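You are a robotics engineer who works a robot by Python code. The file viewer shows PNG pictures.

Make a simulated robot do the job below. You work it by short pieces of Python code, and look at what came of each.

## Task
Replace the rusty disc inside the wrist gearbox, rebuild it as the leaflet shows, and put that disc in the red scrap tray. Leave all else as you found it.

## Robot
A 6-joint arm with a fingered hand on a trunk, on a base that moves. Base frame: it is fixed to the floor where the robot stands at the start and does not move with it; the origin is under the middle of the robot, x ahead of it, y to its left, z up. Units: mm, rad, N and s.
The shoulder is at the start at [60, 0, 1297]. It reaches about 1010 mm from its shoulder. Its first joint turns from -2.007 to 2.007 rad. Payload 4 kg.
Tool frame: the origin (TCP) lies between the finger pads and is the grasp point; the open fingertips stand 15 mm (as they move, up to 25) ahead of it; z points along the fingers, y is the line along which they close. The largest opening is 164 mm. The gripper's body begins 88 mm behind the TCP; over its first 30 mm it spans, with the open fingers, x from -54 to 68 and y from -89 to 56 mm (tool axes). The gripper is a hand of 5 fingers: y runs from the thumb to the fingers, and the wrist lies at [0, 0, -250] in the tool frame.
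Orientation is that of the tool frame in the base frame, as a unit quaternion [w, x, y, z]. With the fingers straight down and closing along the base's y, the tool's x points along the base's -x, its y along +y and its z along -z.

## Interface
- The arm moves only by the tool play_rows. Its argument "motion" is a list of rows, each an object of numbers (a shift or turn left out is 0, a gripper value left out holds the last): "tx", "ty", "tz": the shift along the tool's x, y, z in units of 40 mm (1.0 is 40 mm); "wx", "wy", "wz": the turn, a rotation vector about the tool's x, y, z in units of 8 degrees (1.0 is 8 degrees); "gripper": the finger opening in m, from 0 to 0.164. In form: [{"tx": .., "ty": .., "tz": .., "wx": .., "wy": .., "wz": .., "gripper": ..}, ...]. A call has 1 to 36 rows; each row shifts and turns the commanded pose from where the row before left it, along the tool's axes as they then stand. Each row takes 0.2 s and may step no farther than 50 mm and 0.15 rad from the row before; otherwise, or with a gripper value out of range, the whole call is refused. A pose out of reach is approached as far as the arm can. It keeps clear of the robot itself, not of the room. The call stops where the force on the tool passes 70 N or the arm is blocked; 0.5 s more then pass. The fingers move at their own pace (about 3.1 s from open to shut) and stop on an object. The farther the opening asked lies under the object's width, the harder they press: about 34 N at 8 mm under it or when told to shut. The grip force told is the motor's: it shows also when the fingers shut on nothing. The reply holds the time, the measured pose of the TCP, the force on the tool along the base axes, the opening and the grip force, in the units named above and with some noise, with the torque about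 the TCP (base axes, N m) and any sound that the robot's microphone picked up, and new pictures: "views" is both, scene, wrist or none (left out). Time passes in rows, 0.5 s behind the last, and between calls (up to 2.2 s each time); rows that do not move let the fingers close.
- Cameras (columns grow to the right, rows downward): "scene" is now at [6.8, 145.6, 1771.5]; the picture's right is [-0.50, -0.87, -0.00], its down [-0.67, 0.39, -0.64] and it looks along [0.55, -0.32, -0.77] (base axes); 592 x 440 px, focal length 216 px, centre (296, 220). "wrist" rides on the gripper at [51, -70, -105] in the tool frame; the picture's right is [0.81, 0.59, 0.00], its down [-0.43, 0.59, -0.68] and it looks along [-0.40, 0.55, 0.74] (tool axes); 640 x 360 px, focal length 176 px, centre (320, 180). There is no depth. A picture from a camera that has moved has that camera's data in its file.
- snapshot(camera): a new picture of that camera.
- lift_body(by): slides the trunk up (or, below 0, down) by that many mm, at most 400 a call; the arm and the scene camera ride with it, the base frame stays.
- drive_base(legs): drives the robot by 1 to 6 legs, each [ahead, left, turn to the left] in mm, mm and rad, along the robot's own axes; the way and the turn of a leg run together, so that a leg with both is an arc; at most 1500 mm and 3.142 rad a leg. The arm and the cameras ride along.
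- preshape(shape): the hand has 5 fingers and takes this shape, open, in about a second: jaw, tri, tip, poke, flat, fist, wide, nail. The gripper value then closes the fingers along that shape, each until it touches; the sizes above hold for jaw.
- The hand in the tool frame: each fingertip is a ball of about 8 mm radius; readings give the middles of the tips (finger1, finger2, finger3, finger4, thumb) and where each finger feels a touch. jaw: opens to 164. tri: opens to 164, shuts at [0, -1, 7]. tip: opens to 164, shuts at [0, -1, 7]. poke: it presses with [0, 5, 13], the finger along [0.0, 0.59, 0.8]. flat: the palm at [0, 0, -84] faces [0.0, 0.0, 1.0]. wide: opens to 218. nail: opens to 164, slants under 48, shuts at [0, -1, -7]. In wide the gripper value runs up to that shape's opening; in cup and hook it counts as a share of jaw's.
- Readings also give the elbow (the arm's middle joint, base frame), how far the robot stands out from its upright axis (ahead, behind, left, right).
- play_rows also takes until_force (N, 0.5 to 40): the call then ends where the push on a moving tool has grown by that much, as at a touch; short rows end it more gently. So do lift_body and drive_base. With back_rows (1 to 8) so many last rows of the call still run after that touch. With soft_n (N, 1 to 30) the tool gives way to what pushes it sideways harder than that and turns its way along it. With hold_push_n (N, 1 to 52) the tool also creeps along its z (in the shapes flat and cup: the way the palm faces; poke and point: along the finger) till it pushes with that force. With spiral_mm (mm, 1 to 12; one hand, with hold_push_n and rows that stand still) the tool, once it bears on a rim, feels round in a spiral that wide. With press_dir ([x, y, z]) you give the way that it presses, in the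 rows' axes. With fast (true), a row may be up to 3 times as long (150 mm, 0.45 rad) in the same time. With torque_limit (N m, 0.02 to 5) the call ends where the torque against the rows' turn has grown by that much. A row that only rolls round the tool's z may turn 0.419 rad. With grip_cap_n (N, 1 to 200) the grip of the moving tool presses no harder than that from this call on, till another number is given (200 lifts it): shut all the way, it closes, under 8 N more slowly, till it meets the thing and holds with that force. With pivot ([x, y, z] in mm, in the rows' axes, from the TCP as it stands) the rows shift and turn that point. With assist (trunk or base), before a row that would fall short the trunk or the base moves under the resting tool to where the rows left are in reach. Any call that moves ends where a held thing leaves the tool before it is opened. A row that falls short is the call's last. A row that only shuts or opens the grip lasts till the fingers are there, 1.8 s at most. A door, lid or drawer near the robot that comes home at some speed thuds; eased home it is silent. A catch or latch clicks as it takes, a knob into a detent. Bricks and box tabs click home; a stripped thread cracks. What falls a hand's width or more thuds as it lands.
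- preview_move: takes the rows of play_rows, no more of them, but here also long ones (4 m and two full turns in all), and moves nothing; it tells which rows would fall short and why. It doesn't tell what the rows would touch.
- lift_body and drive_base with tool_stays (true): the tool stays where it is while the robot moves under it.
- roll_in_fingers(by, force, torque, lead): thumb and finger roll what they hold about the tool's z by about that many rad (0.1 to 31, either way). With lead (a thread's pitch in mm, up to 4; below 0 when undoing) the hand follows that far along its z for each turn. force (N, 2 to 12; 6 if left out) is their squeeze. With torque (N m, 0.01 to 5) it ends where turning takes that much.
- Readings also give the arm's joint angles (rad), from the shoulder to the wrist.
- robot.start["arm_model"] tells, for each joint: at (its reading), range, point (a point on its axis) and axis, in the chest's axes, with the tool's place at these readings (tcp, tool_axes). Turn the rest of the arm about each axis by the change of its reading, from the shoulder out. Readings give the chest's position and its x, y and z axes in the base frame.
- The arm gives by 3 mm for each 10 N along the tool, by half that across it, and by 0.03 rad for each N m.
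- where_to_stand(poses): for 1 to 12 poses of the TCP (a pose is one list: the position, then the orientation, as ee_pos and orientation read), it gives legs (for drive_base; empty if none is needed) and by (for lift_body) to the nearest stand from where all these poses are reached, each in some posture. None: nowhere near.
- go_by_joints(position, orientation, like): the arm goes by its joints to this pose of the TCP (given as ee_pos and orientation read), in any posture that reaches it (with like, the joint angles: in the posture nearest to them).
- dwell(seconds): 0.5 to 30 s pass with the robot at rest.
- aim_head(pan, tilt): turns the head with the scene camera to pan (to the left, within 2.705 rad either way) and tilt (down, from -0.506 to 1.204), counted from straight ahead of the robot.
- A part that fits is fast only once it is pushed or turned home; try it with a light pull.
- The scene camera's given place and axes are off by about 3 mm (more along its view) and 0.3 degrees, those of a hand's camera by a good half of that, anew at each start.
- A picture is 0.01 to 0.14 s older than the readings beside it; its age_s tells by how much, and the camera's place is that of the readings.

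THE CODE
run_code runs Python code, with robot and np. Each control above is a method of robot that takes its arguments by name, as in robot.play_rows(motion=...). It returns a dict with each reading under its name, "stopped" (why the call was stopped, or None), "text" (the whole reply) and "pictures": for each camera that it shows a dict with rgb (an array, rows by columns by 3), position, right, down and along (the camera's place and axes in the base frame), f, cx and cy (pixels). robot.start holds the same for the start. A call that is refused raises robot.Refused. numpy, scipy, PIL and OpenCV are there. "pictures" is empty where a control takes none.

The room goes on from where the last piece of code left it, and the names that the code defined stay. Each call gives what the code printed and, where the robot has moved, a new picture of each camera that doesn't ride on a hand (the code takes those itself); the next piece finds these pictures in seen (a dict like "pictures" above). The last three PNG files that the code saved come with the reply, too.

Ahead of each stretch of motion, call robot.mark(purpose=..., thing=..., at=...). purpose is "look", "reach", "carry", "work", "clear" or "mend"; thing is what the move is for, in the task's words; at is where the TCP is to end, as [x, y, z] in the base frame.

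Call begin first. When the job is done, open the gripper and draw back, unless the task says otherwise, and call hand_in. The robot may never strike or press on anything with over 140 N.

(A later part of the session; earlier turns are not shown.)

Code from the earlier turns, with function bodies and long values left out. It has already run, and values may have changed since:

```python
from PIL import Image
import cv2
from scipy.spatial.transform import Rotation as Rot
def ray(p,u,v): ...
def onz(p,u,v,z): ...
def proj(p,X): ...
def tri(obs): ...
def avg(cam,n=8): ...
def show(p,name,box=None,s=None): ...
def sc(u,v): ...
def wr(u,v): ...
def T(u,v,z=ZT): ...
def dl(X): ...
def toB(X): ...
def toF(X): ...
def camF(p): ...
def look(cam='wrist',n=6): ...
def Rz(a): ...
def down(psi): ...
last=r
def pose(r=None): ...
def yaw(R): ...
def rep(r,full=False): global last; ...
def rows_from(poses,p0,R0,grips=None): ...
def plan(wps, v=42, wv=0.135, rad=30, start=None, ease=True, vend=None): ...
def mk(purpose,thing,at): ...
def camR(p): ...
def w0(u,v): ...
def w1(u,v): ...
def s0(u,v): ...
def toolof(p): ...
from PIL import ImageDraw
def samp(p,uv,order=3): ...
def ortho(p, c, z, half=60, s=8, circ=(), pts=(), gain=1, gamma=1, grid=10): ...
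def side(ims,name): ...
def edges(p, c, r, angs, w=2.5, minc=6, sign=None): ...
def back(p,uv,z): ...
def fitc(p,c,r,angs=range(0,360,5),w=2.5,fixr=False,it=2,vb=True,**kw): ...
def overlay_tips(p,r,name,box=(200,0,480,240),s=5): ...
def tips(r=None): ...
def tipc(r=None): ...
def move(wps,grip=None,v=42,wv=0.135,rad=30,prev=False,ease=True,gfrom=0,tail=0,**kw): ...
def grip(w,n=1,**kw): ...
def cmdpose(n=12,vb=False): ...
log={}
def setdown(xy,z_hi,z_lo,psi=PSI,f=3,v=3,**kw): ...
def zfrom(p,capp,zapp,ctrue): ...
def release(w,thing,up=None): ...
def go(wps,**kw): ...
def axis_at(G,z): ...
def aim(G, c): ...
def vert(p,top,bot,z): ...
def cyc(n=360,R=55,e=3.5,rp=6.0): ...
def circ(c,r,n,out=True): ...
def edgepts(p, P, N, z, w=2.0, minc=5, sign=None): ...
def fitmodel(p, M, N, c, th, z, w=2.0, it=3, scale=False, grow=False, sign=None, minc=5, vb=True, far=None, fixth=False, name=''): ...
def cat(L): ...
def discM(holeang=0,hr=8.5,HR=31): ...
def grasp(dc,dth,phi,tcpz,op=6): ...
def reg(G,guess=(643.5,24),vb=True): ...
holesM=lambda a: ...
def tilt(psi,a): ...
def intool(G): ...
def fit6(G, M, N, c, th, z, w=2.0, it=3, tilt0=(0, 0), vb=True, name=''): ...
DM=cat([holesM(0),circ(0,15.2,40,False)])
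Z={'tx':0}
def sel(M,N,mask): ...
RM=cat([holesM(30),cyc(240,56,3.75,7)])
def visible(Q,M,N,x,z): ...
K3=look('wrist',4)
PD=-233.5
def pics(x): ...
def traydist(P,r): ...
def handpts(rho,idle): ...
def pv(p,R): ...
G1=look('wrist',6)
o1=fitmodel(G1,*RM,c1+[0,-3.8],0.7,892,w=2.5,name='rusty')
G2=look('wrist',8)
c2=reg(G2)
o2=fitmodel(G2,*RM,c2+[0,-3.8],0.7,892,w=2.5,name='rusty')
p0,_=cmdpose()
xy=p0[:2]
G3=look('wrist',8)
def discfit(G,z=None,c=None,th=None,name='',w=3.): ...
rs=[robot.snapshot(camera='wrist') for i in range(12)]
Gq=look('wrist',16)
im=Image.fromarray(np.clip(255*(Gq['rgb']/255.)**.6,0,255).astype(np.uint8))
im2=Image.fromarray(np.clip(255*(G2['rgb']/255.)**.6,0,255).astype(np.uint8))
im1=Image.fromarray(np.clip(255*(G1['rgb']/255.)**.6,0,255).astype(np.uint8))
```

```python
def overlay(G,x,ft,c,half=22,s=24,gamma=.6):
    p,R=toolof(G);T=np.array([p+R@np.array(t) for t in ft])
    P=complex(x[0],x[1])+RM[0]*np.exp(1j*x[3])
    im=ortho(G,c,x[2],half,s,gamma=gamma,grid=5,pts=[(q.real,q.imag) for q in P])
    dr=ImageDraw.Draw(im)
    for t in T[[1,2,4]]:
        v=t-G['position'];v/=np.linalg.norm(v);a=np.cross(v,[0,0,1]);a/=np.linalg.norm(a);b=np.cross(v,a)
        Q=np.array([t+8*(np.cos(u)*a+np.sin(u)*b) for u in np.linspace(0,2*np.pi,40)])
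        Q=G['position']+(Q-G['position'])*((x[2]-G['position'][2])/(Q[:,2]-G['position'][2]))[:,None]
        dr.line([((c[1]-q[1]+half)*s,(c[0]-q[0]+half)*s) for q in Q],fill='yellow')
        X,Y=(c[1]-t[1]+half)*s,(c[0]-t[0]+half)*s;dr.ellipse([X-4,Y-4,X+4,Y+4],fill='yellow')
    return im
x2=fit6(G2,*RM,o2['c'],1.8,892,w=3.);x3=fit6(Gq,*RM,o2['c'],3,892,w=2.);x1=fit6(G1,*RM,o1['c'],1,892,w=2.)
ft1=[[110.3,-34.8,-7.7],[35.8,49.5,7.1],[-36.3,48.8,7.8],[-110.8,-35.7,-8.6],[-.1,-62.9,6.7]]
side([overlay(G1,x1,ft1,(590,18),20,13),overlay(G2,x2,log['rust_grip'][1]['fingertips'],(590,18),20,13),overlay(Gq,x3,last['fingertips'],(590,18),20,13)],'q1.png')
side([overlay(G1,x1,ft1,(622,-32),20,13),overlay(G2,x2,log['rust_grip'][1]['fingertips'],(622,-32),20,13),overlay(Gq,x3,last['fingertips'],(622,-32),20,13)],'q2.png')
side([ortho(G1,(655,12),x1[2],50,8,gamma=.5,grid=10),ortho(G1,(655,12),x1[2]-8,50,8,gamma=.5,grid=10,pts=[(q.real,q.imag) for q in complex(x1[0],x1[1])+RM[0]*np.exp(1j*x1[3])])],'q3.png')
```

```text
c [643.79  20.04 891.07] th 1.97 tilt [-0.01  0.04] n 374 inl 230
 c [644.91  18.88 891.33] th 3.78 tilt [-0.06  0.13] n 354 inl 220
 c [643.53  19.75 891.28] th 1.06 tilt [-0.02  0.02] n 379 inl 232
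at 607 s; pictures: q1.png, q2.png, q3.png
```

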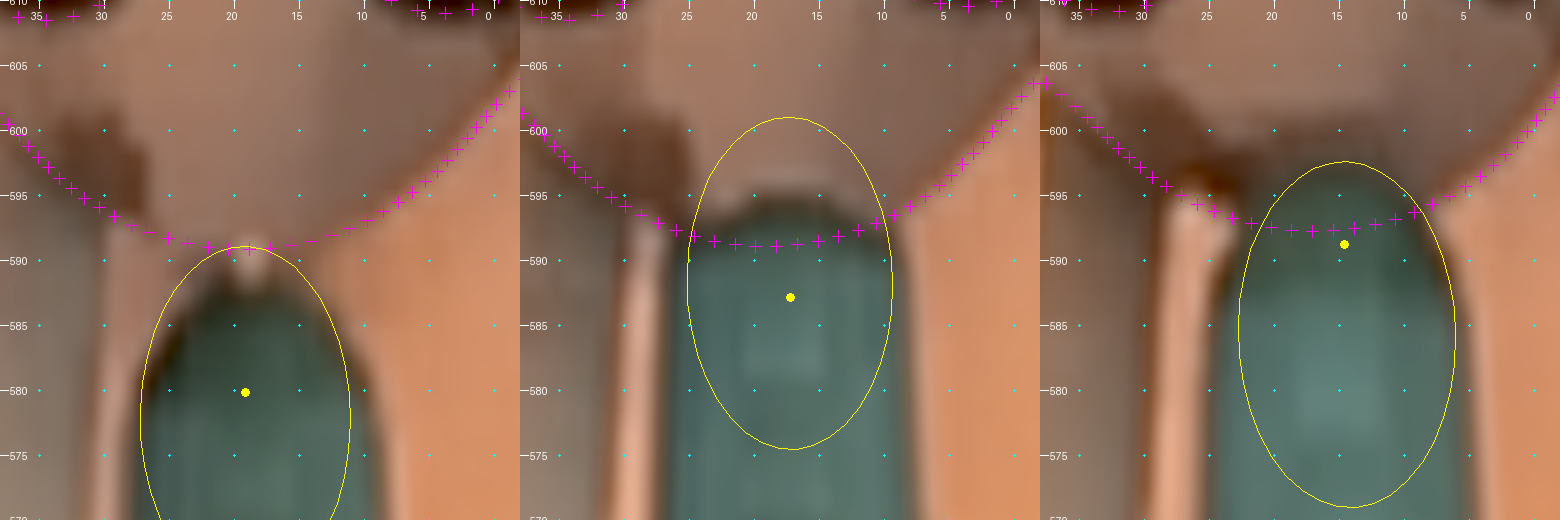

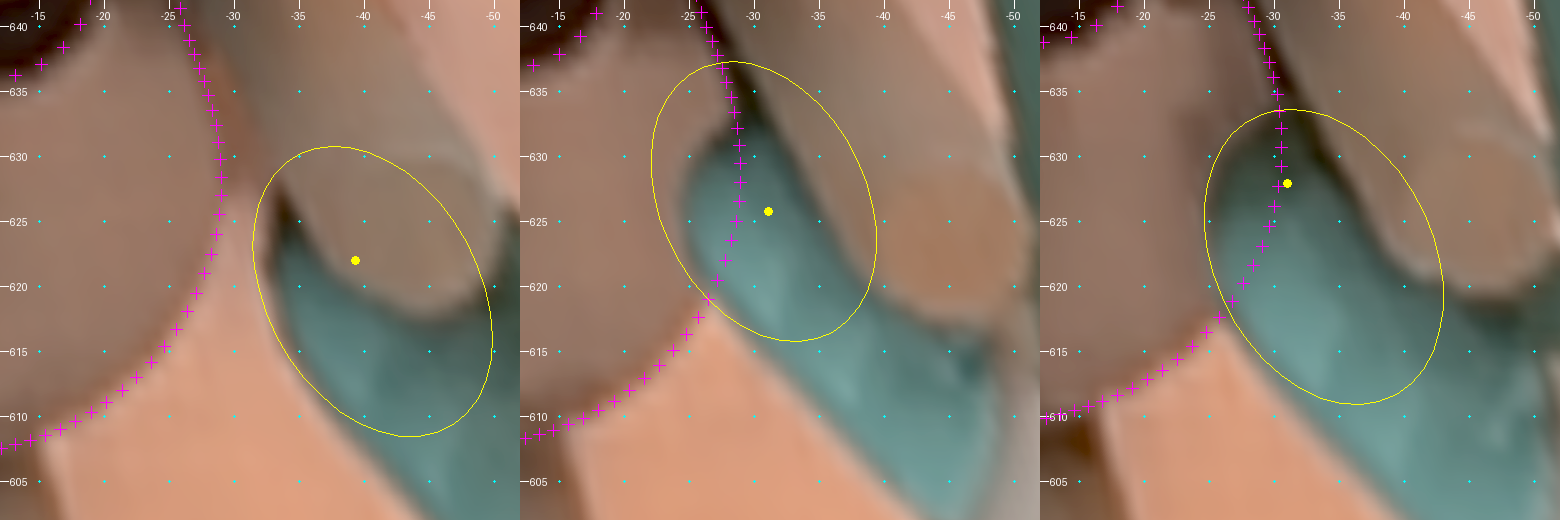

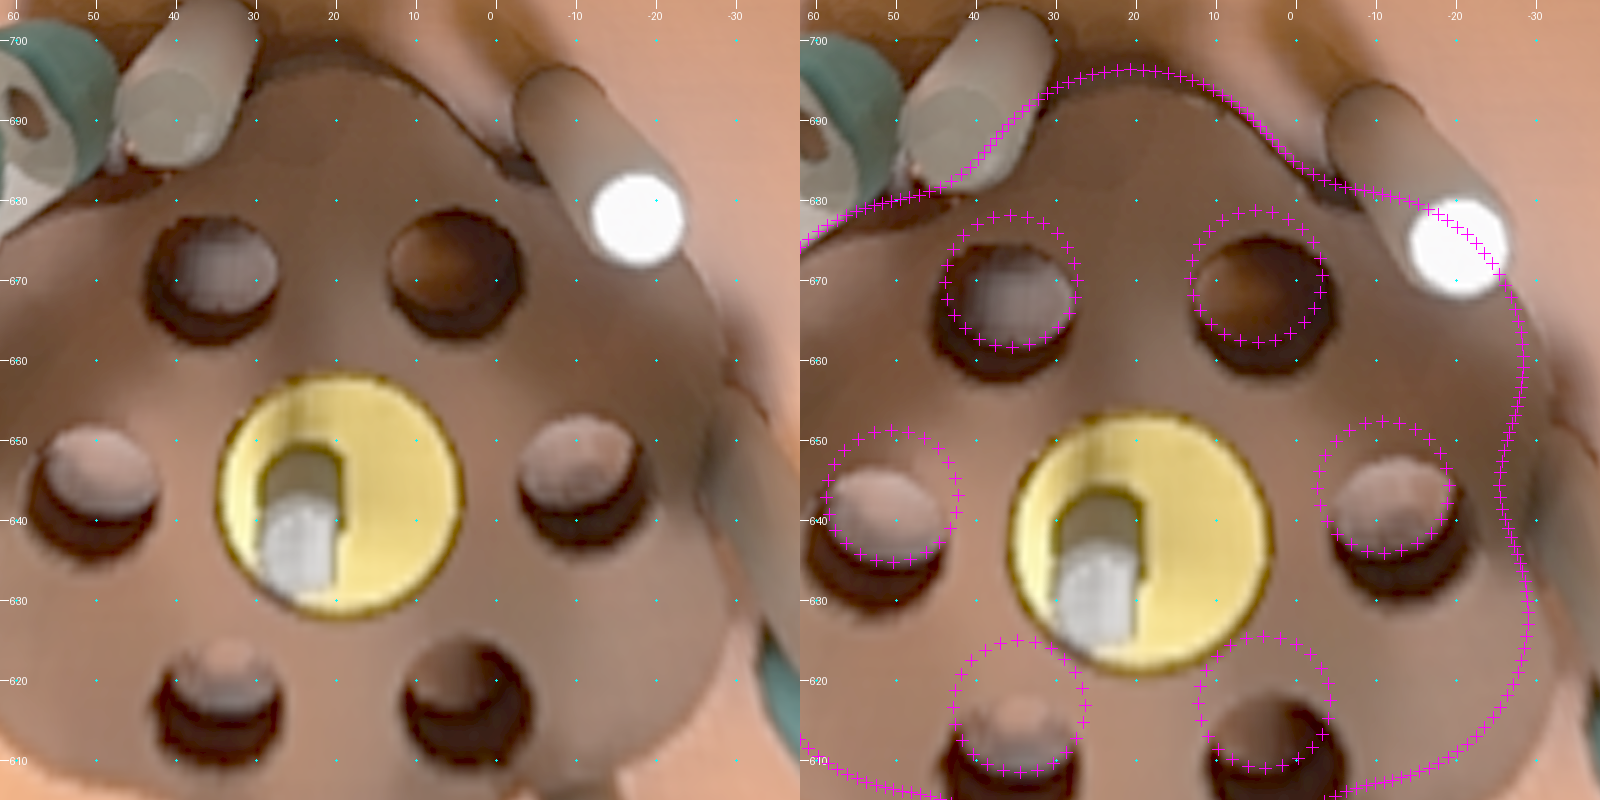

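```python
mk('mend','rusty disc',[643.2,18.6,897])
p0,_=cmdpose()
r=move([([p0[0],p0[1],903.5],down(PD))],grip=104,v=3,ease=False,tail=3)
G=look('wrist',8);c=reg(G);x=discfit(G,891.3,c+[0.5,-4],3.5)
h=grasp(complex(*(x[:2]-c)),np.degrees(x[3]),216.5,897);print([np.round(y,1) for y in h])
xy=aim(G,c+[h[0].real,h[0].imag]);print(np.array(last['fingertips']))
```

```text
t 608.0 p [642.5  18.8 904.3] yaw 126.6 z [-0.001  0.002 -1.   ] F [ 0.3  0.2 -0.1] M [ 0.01 -0.03 -0.01] w 104.2 gf 0.0 stop None
    mean force: [0.06, -0.07, 0.23]
    joints allow a turn about the tool's z of: [0.524, -5.585]
    stops so far: 1, the hardest at 117 N
pins c [643.49  22.65] th 0.16 s 1.0000 g -0.40 n 98 inl 60 med 0.31 z 913.5 
 c [644.07  19.39 892.13] th 3.76 tilt [0.09 0.22] n 377 inl 250
   in tool: centre [-0.09 -3.11 11.69] normal [-0.004  0.001  1.   ]
[np.complex128(-2.4-5j), np.float64(56.5), array([  5.,   0., -17.]), array([6.2, 3.9, 5.3]), array([ 2.9, 56.5, 33.1]), array([40.4, -2.1])]
  off [-0.54  0.15] aim [643.16  18.77] camz-cmdz 0.5
[[ 112.7  -36.2  -10. ]
 [  34.8   49.2    5.4]
 [ -36.8   48.9    7. ]
 [-110.8  -35.6   -9.6]
 [   0.4  -59.9    6.8]]
at 608 s; pictures: scene
```

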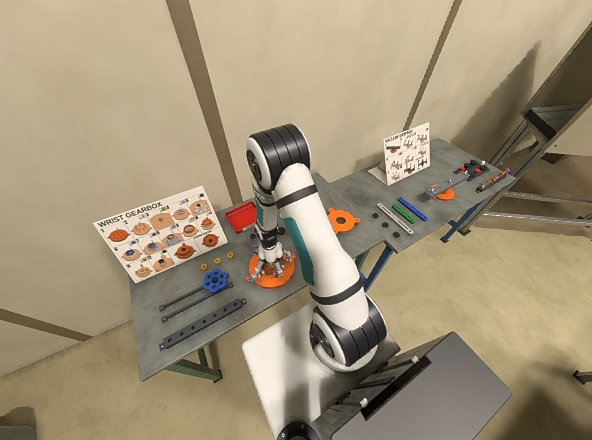

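```python
def rd(tag='',n=8,show_=None):
    G=look('wrist',n);x=discfit(G,rd.z,rd.c,rd.th,tag,w=2.5);rd.c=x[:2];rd.th=np.degrees(x[3]);rd.z=x[2]
    print('   tips',np.array(last['fingertips'])[[1,2,4]].tolist(),'r',np.hypot(*np.array(last['fingertips'])[[1,2,4],:2].T).round(1))
    log['rd_'+tag]=(G,x,dict(last));return G,x
rd.z=891.5;rd.c=x[:2];rd.th=3.7
r=move([([*xy,899.5],down(PD))],v=3,ease=False)
r=rep(robot.play_rows(motion=[Z]*6,hold_push_n=5));cmdpose(vb=True);rd('floor5');
```

```text
t 608.7 p [642.7  18.6 899.9] yaw 126.6 z [ 0.  0. -1.] F [0.3 1.2 0.2] M [ 0.    0.   -0.03] w 104.2 gf 0.0 stop None
    joints allow a turn about the tool's z of: [0.524, -5.585]
    stops so far: 1, the hardest at 117 N
t 610.3 p [642.3  18.8 897.6] yaw 126.5 z [-0.009 -0.002 -1.   ] F [-0.8  0.7  4.5] M [-0.18  0.1  -0.04] w 104.5 gf 0.0 stop None
    mean force: [0.03, 0.14, 3.9]
    touch: [-, [37.9, 49.3, 15.5], [-37.1, 48.6, 16.4], -, -]
    joints allow a turn about the tool's z of: [0.524, -5.585]
    stops so far: 1, the hardest at 117 N
  cmd [642.99  19.22 895.68] yaw 126.6 [ 4.e-04 -6.e-04 -1.e+00] meas-cmd [-0.7 -0.5  1.9]
floor5 c [643.94  20.01 891.51] th 3.75 tilt [-0.02  0.17] n 379 inl 248
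   in tool: centre [ 1.08 -3.85  5.16] normal [-0.001 -0.002  1.   ]
   tips [[35.6, 49.3, 7.4], [-35.6, 48.6, 7.0], [0.4, -59.9, 6.8]] r [60.8 60.2 59.9]
at 610 s; pictures: scene
```

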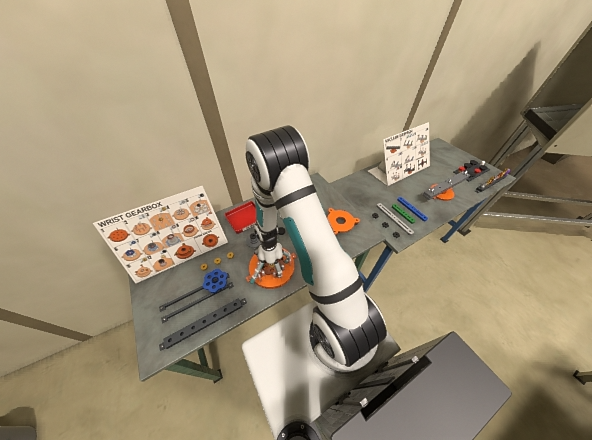

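```python
r=rep(robot.play_rows(motion=[dict(wx=-0.5/8),dict(wx=-0.5/8),Z,Z],hold_push_n=4,pivot=[0,49,15]))
r=rep(robot.play_rows(motion=[{'gripper':0.080}]+[Z]*5,hold_push_n=4,grip_cap_n=5));cmdpose(vb=True);rd('cap5');
```

```text
t 611.4 p [642.8  18.9 897.5] yaw 126.3 z [-0.01  -0.007 -1.   ] F [ 1.4 -0.6  2.3] M [ 0.07 -0.11 -0.03] w 103.3 gf 0.0 stop None
    mean force: [-0.22, -0.48, 4.05]
    touch: [-, -, -, -, [-0.5, -64.2, 14.7]]
    joints allow a turn about the tool's z of: [0.349, -5.585]
    stops so far: 1, the hardest at 117 N
t 613.2 p [642.7  18.8 897.5] yaw 126.3 z [-0.011 -0.009 -1.   ] F [-0.4  0.3  4.8] M [ 0.09 -0.14 -0.05] w 90.0 gf 4.9 stop None
    mean force: [-0.85, -0.07, 4.13]
    touch: [-, [29.9, 41.2, 7.0], [-29.1, 41.4, 6.4], -, [0.1, -52.1, 10.3]]
    joints allow a turn about the tool's z of: [0.349, -5.585]
    stops so far: 1, the hardest at 117 N
  cmd [642.95  19.19 895.99] yaw 126.5 [-0.0145 -0.0112 -0.9998] meas-cmd [-0.2 -0.4  1.5]
cap5 c [643.68  19.41 891.34] th 3.94 tilt [-0.14  0.19] n 371 inl 234
   in tool: centre [ 0.7  -3.64  5.  ] normal [-0.001 -0.01   1.   ]
   tips [[31.0, 43.5, 7.0], [-31.8, 42.4, 7.1], [0.1, -51.8, 5.9]] r [53.4 53.  51.8]
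at 613 s; pictures: scene
```

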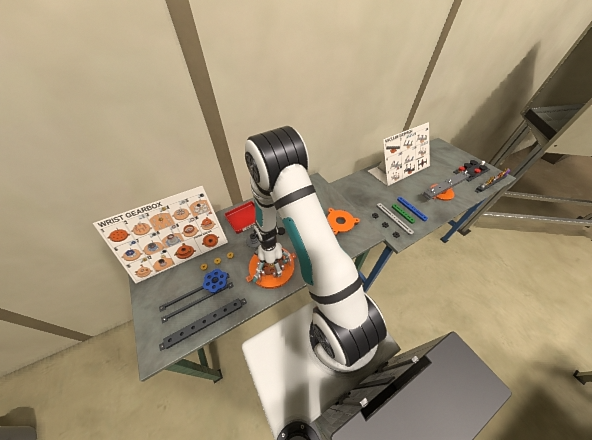

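```python
r=rep(robot.play_rows(motion=[dict(wx=0.5/8)]+[Z]*6,hold_push_n=24));cmdpose(vb=True);G,x=rd('press24');show(G,'r2.png',(160,30,480,290),4)
```

```text
t 614.8 p [643.5  19.  896.8] yaw 126.5 z [-0.009 -0.008 -1.   ] F [-0.9 -1.1 22.5] M [0.02 0.06 0.  ] w 90.4 gf 4.8 stop None
    mean force: [-1.49, -0.82, 22.93]
    touch: [-, [31.4, 42.0, 12.4], [-32.8, 41.8, 11.0], -, [-1.3, -54.7, 10.9]]
    joints allow a turn about the tool's z of: [0.349, -5.585]
    stops so far: 1, the hardest at 117 N
  cmd [643.09  19.15 888.42] yaw 126.5 [-0.0073 -0.0067 -1.    ] meas-cmd [ 0.4 -0.1  8.4]
press24 c [645.01  20.27 892.58] th 3.81 tilt [0.1  0.01] n 372 inl 237
   in tool: centre [ 0.81 -3.3   4.46] normal [-0.003 -0.011  1.   ]
   tips [[32.5, 43.4, 6.3], [-32.5, 43.7, 5.8], [0.1, -51.8, 5.9]] r [54.2 54.5 51.8]
at 615 s; pictures: scene, r2.png
```

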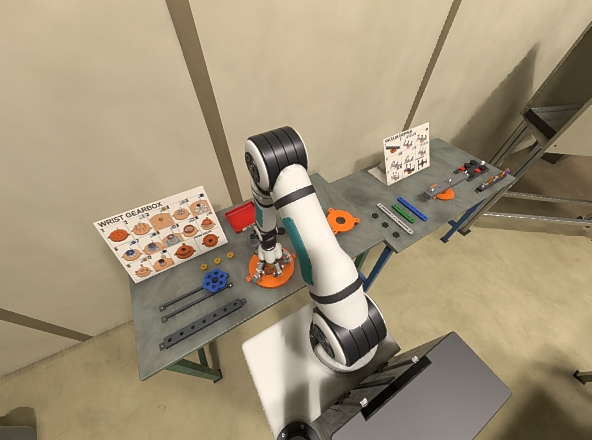

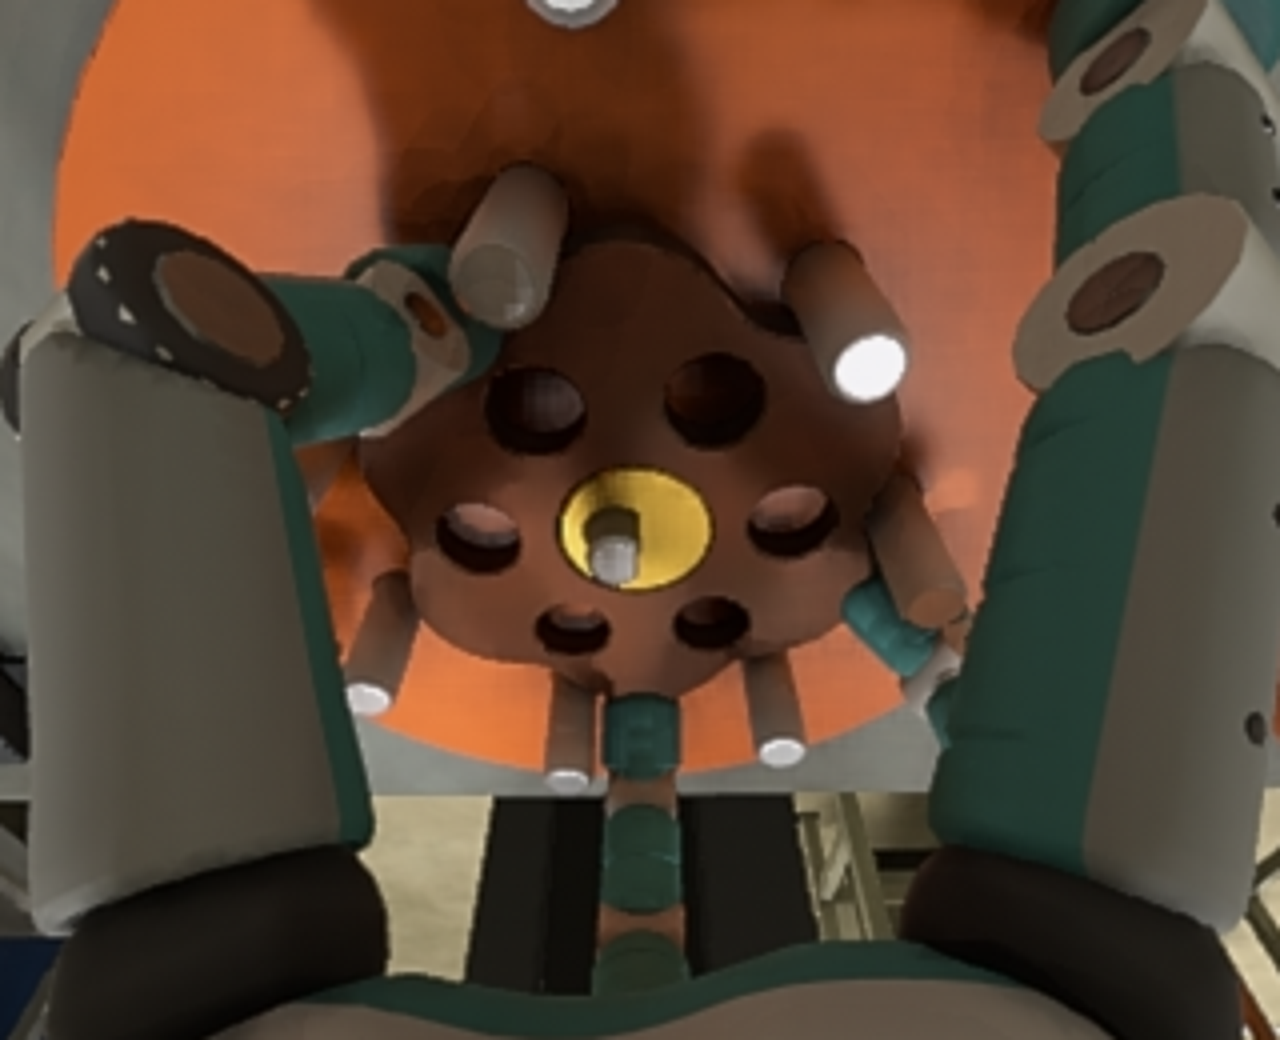

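```python
p0,R0=cmdpose();xy=p0[:2]+[-0.3,0]
def step(z,n=4,v=3,R=None,**kw):
    r=move([([*xy,z],R0 if R is None else R)],v=v,ease=False,tail=n,**kw)
    G=look('wrist',4);x=fit6(G,*RM,rd.c,rd.th,rd.z,w=2.5,vb=False);p,R=toolof(G);rd.c=x[:2];rd.th=np.degrees(x[3]);rd.z=x[2]
    print('   >> cmd',z,'disc in tool',(R.T@(x[:3]-p)).round(2),'n',(R.T@Rot.from_rotvec([x[4],x[5],0]).apply([0,0,-1.])).round(3),'disc',x[:3].round(1),'th %.1f'%rd.th)
    return G,x
for z in (896.5,897.7,898.9): step(z)
```

```text
t 616.3 p [643.2  18.9 897.3] yaw 126.5 z [-0.009 -0.008 -1.   ] F [ 0.3 -1.1  2.9] M [ 0.   -0.01 -0.02] w 90.0 gf 5.3 stop None
    mean force: [-0.58, -0.99, 2.65]
    touch: [-, [29.4, 40.8, 6.9], [-29.4, 40.7, 6.7], -, [-1.2, -51.2, 8.1]]
    joints allow a turn about the tool's z of: [0.349, -5.585]
    stops so far: 1, the hardest at 117 N
   >> cmd 896.5 disc in tool [ 0.88 -3.55  5.08] n [-0.003 -0.009  1.   ] disc [645.   20.2 892.4] th 4.0
t 617.4 p [642.2  20.1 899.2] yaw 126.5 z [-0.01  -0.007 -1.   ] F [-1.5 -0.6  0.4] M [-0.    0.03 -0.05] w 89.5 gf 5.1 stop None
    mean force: [-0.51, -0.24, -0.27]
    touch: [-, [29.3, 41.0, 7.4], [-29.6, 41.0, 6.9], -, [-0.9, -49.0, 6.0]]
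    joints allow a turn about the tool's z of: [0.349, -5.585]
    stops so far: 1, the hardest at 117 N
   >> cmd 897.7 disc in tool [ 0.79 -3.82  5.46] n [-0.001 -0.01   1.   ] disc [643.2  20.1 890.4] th 3.9
t 618.6 p [642.9  18.6 900. ] yaw 126.5 z [-0.011 -0.009 -1.   ] F [-1.  -0.5  1.6] M [-0.04  0.03  0.03] w 88.5 gf 4.7 stop None
    mean force: [-0.42, -0.37, 1.2]
    touch: [-, [29.2, 41.5, 8.7], [-30.2, 40.6, 8.5], -, [-1.0, -49.6, 8.2]]
    joints allow a turn about the tool's z of: [0.349, -5.585]
    stops so far: 1, the hardest at 117 N
   >> cmd 898.9 disc in tool [ 0.52 -3.36  7.76] n [-0.005 -0.012  1.   ] disc [643.9  19.5 890.8] th 3.8
at 619 s; pictures: scene
```

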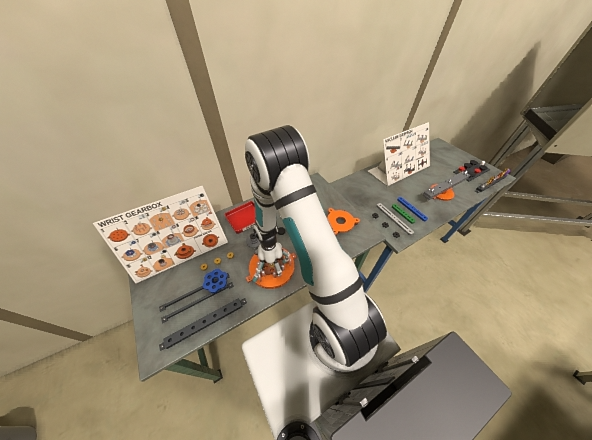

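```python
mk('mend','rusty disc',[*xy,965])
r=grip(104,2)
r=go([([*xy,965],down(PD))],v=25)
A_tip=look('wrist',8);ft_tip=np.array(last['fingertips'])
r=rep(robot.preshape(shape='nail'));print(np.array(last['fingertips']))
r=grip(104,4);print(np.array(last['fingertips']))
A_nail=look('wrist',8)
side([Image.fromarray(A_tip['rgb']).crop((150,20,530,300)).resize((760,560),Image.BICUBIC),Image.fromarray(A_nail['rgb']).crop((150,20,530,300)).resize((760,560),Image.BICUBIC)],'n1.png')
```

```text
t 620.3 p [641.5  18.7 898.1] yaw 126.5 z [-0.01  -0.007 -1.   ] F [-0.1  0.1 -0.5] M [ 0.01 -0.04  0.02] w 104.1 gf 0.0 stop None
    mean force: [-0.08, -0.35, 0.95]
    joints allow a turn about the tool's z of: [0.349, -5.585]
    stops so far: 1, the hardest at 117 N
  tips centre [641.49  18.7 ] dia 104.2 z [891.  892.7 891.3]
t 621.6 p [643.8  19.6 966. ] yaw 126.5 z [-0.007 -0.004 -1.   ] F [-0.4  0.2 -0.3] M [ 0.01 -0.04 -0.01] w 104.1 gf 0.0 stop None
    joints allow a turn about the tool's z of: [0.524, -5.411]
    stops so far: 1, the hardest at 117 N
t 622.5 p [643.8  19.4 965.8] yaw 126.5 z [-0.007 -0.004 -1.   ] F [-0.7 -0.1 -0.4] M [-0.01 -0.01 -0.01] w 160.9 gf 0.2 stop None
    stops so far: 1, the hardest at 117 N
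[[ 112.7  -36.1  -10.4]
 [  52.5   71.5    7.1]
 [ -51.8   71.7    7.1]
 [-112.6  -35.6  -10.7]
 [  -0.3  -90.1    7.6]]
t 625.0 p [643.9  19.5 965.8] yaw 126.5 z [-0.007 -0.004 -1.   ] F [ 0.2 -0.6  0.7] M [0.03 0.01 0.03] w 103.6 gf 0.0 stop None
    mean force: [-0.11, 0.04, -0.13]
    joints allow a turn about the tool's z of: [0.524, -5.411]
    stops so far: 1, the hardest at 117 N
  tips centre [644.5   19.61] dia 103.3 z [960.1 959.9 958.4]
[[ 108.9  -35.3   -6.9]
 [  35.4   47.6    6.1]
 [ -35.    47.5    6.3]
 [-111.7  -34.8   -9.1]
 [  -0.4  -60.3    6.9]]
at 625 s; pictures: scene, n1.png
```

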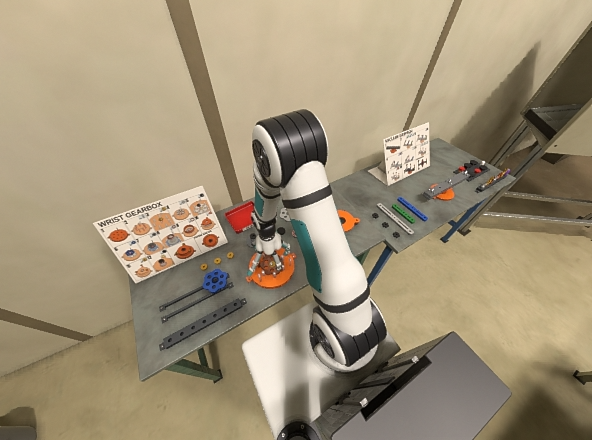

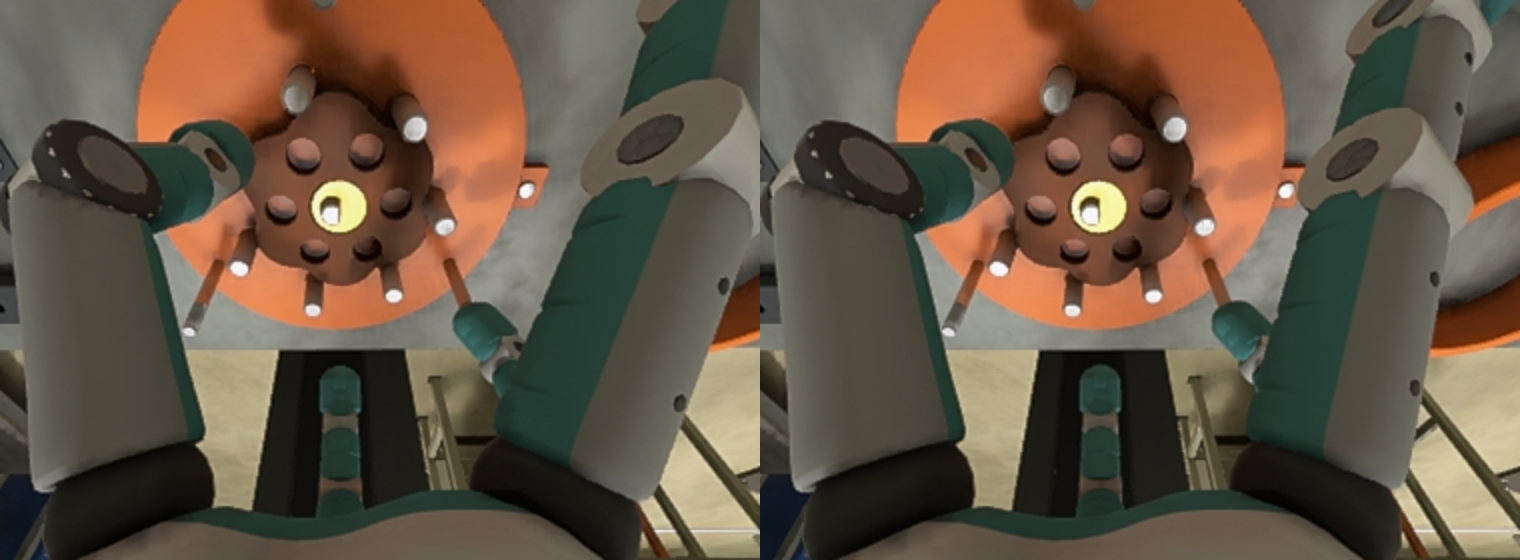

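```python
NP={}
for w in (88,76,66,57):
    r=robot.play_rows(motion=[{'gripper':w/1000},Z]);last=r
    T=np.array(r['fingertips']);NP[w]=(T,look('wrist',6))
    print(w,r['grip_width'],'r',np.hypot(T[:,0],T[:,1]).round(1),'z',T[:,2])
    if T[[1,2,4],2].mean()<-5: break
side([Image.fromarray(NP[w][1]['rgb']).crop((230,60,430,260)).resize((400,400),Image.BICUBIC) for w in NP],'n1.png')
```

```text
88 87.8 r [117.3  52.2  51.5 114.7  51.7] z [-8.7  7.3  7.  -8.2  6.2]
76 76.2 r [117.3  45.6  45.3 114.7  45.8] z [-8.7  6.3  5.5 -8.2  6.1]
66 66.6 r [115.1  40.7  40.8 118.4  41.2] z [ -8.6   3.5   2.9 -10.4   2.7]
57 57.3 r [119.2  37.1  35.9 117.6  35.7] z [-11.3  -1.9  -2.  -10.3  -2. ]
at 630 s; pictures: scene, n1.png
```

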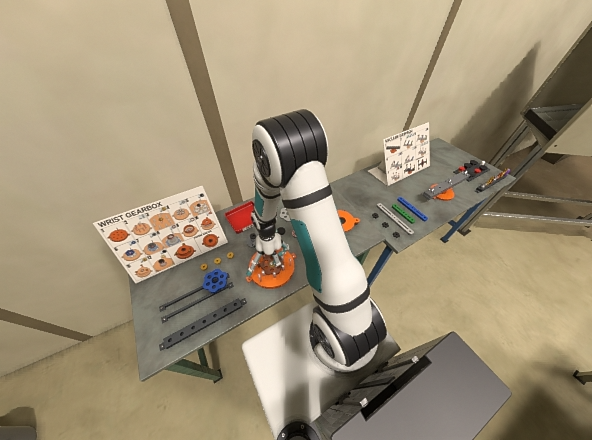

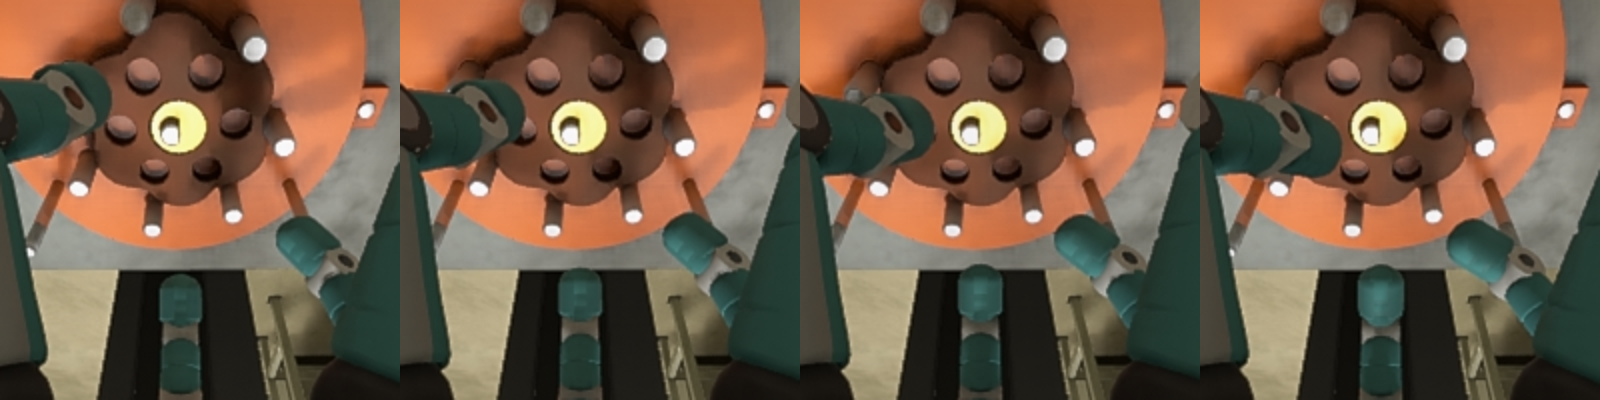

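```python
FP={104:A_nail,88:NP[88][1],76:NP[76][1],66:NP[66][1],57:NP[57][1],39:K3}
def planeview(G,a,off,s=6,r0=10,r1=110,z0=-75,z1=25):
    p,R=toolof(G);u=np.array([np.sin(np.radians(a)),np.cos(np.radians(a)),0]);n=np.array([u[1],-u[0],0])
    rr,zz=np.meshgrid(r0+(np.arange((r1-r0)*s)+.5)/s,z0+(np.arange((z1-z0)*s)+.5)/s)
    X=p+(rr[...,None]*u+off*n+zz[...,None]*np.array([0,0,1.]))@R.T
    uv=proj(G,X);img=cv2.remap(G['rgb'],(uv[...,0]-.5).astype(np.float32),(uv[...,1]-.5).astype(np.float32),cv2.INTER_CUBIC)
    im=Image.fromarray(np.clip(255*(img/255.)**.7,0,255).astype(np.uint8));dr=ImageDraw.Draw(im)
    for r_ in range(r0,r1,10):
        dr.text(((r_-r0)*s,0),str(r_),fill='yellow')
        for z in range(-70,z1,10): dr.ellipse([(r_-r0)*s-1,(z-z0)*s-1,(r_-r0)*s+1,(z-z0)*s+1],fill='yellow')
    for z in range(-70,z1,10): dr.text((0,(z-z0)*s),str(z),fill='yellow')
    return im
def grid(ims,nc,name):
    w,h=ims[0].size;o=Image.new('RGB',(w*nc,h*((len(ims)+nc-1)//nc)))
    for i,m in enumerate(ims):o.paste(m,(i%nc*w,i//nc*h))
    o.save(name)
grid([planeview(FP[w],36,8,5) for w in FP],3,'f2.png')
grid([planeview(FP[w],180,-9,5) for w in FP],3,'f5.png')
```

```text
at 630 s; pictures: f2.png, f5.png
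```

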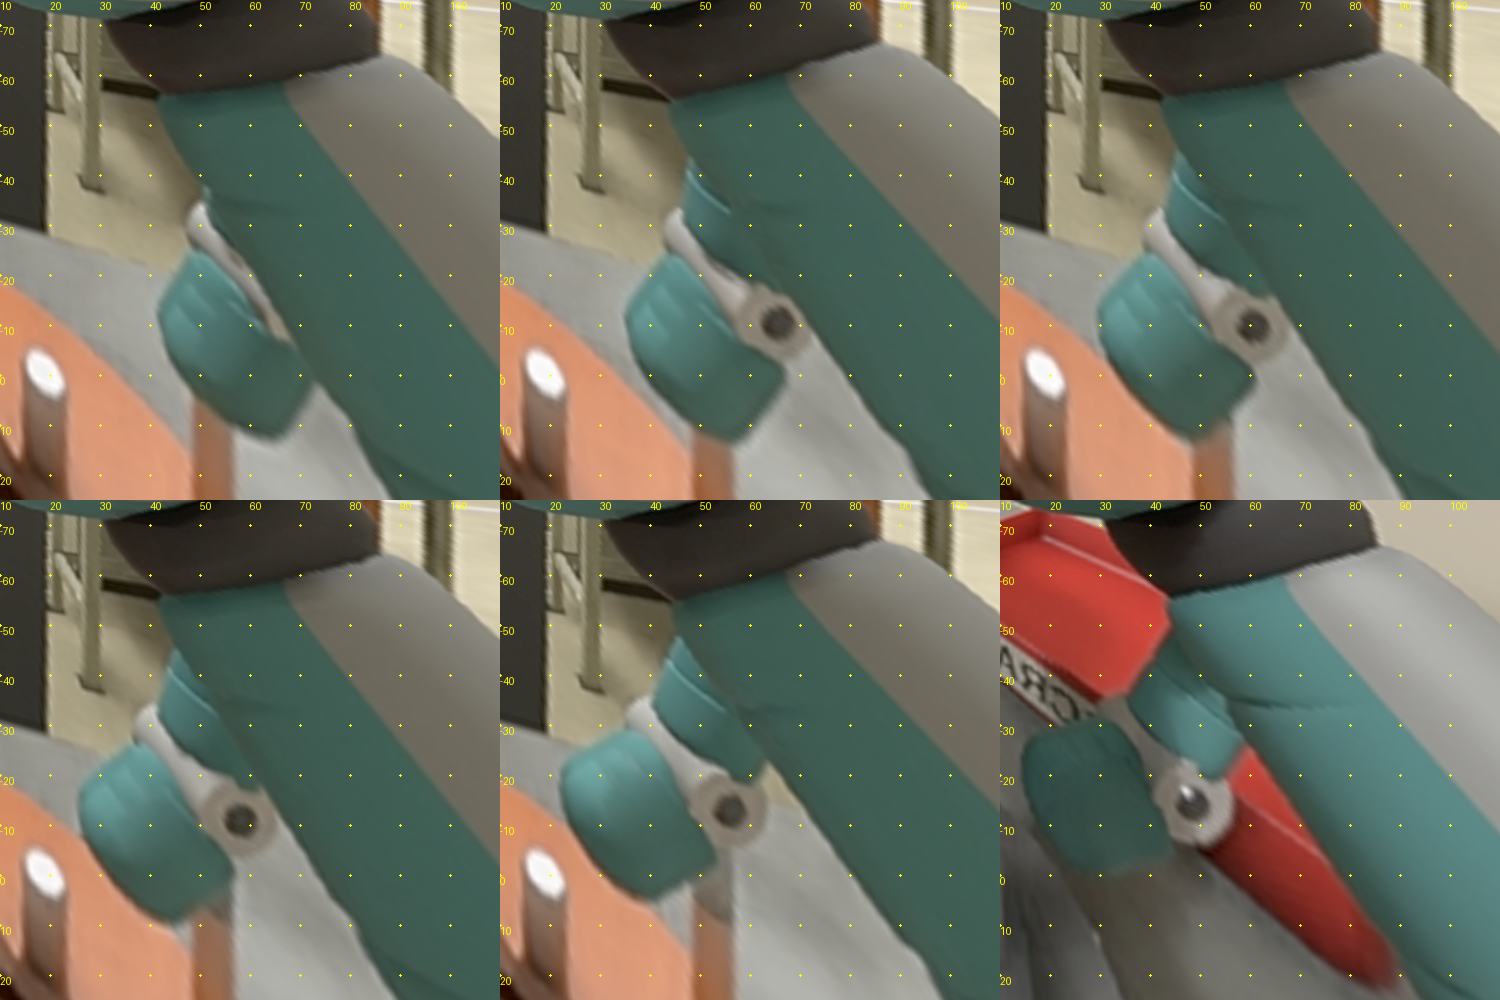

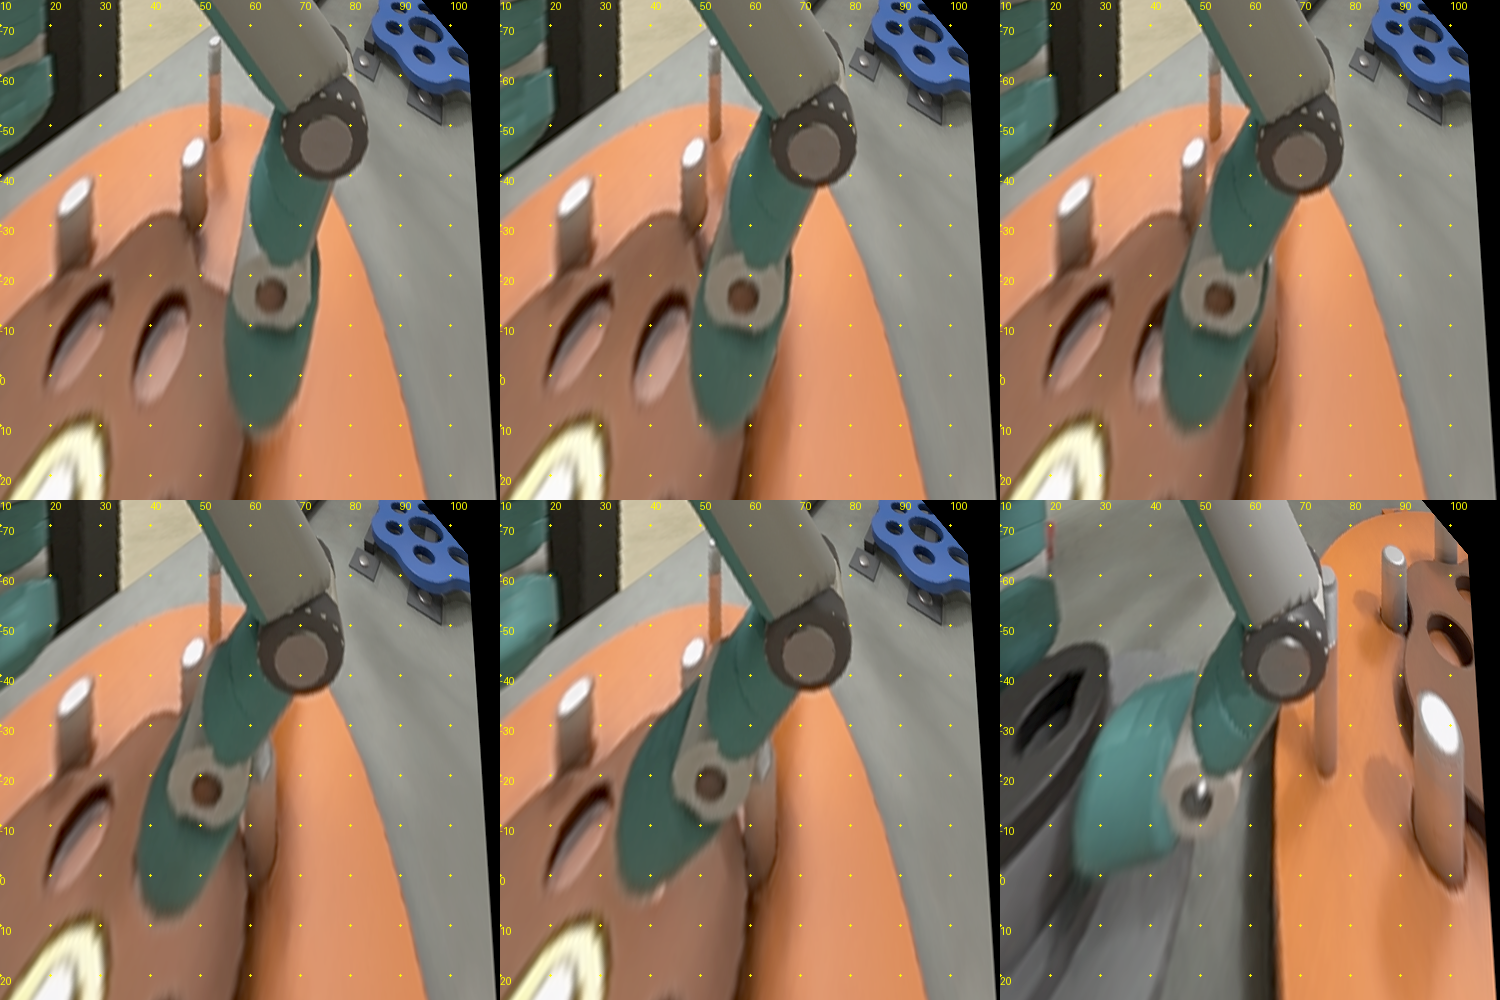

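```python
B=log['blue_grip'];print(B[0][0].round(1),B[1][0].round(1),yaw(B[0][1]),B[0][1][:,2].round(3),B[1][1][:,2].round(3))
GB=pics(B)[0]
xb=fit6(GB,*DM,(643.6,27.5),30.8,901,w=3.,name='blue DM');p,R=toolof(GB);print((R.T@(xb[:3]-p)).round(2),(R.T@Rot.from_rotvec([xb[4],xb[5],0]).apply([0,0,-1.])).round(3))
xb=fit6(GB,*RM,(643.6,27.5),30.8,901,w=3.,name='blue RM');print((R.T@(xb[:3]-p)).round(2),(R.T@Rot.from_rotvec([xb[4],xb[5],0]).apply([0,0,-1.])).round(3))
show(GB,'b1.png',(160,30,480,290),4)
GB0=pics(log['blue0'])[0]
for nm,M in(('DM',DM),('RM',RM)):
    x_=fit6(GB0,*M,(643.6,27.5),30.8,901,w=3.,name='blue0 '+nm)
grid([planeview(g,180,-9,5) for g in (GB,G2,log['rd_cap5'][0],log['rd_press24'][0],Gq,NP[88][1])],3,'f5.png')
```

```text
[643.1  29.2 909. ] [643.7  29.9 910. ] 27.910916382587466 [ 0.014 -0.022 -1.   ] [ 0.01  -0.019 -1.   ]
blue DM c [643.31  25.48 905.13] th 28.69 tilt [-0.03 -0.25] n 184 inl 137
[ 1.74 -3.38  2.04] [-0.001  0.023  1.   ]
blue RM c [643.8   26.32 904.49] th 29.01 tilt [-0.53  0.4 ] n 325 inl 168
[ 0.92 -2.84  2.67] [0.013 0.02  1.   ]
blue0 DM c [643.83  26.57 902.64] th 30.69 tilt [-0.36 -0.14] n 184 inl 140
blue0 RM c [644.14  27.84 900.99] th 30.53 tilt [-0.35 -0.37] n 320 inl 199
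at 630 s; pictures: b1.png, f5.png
```

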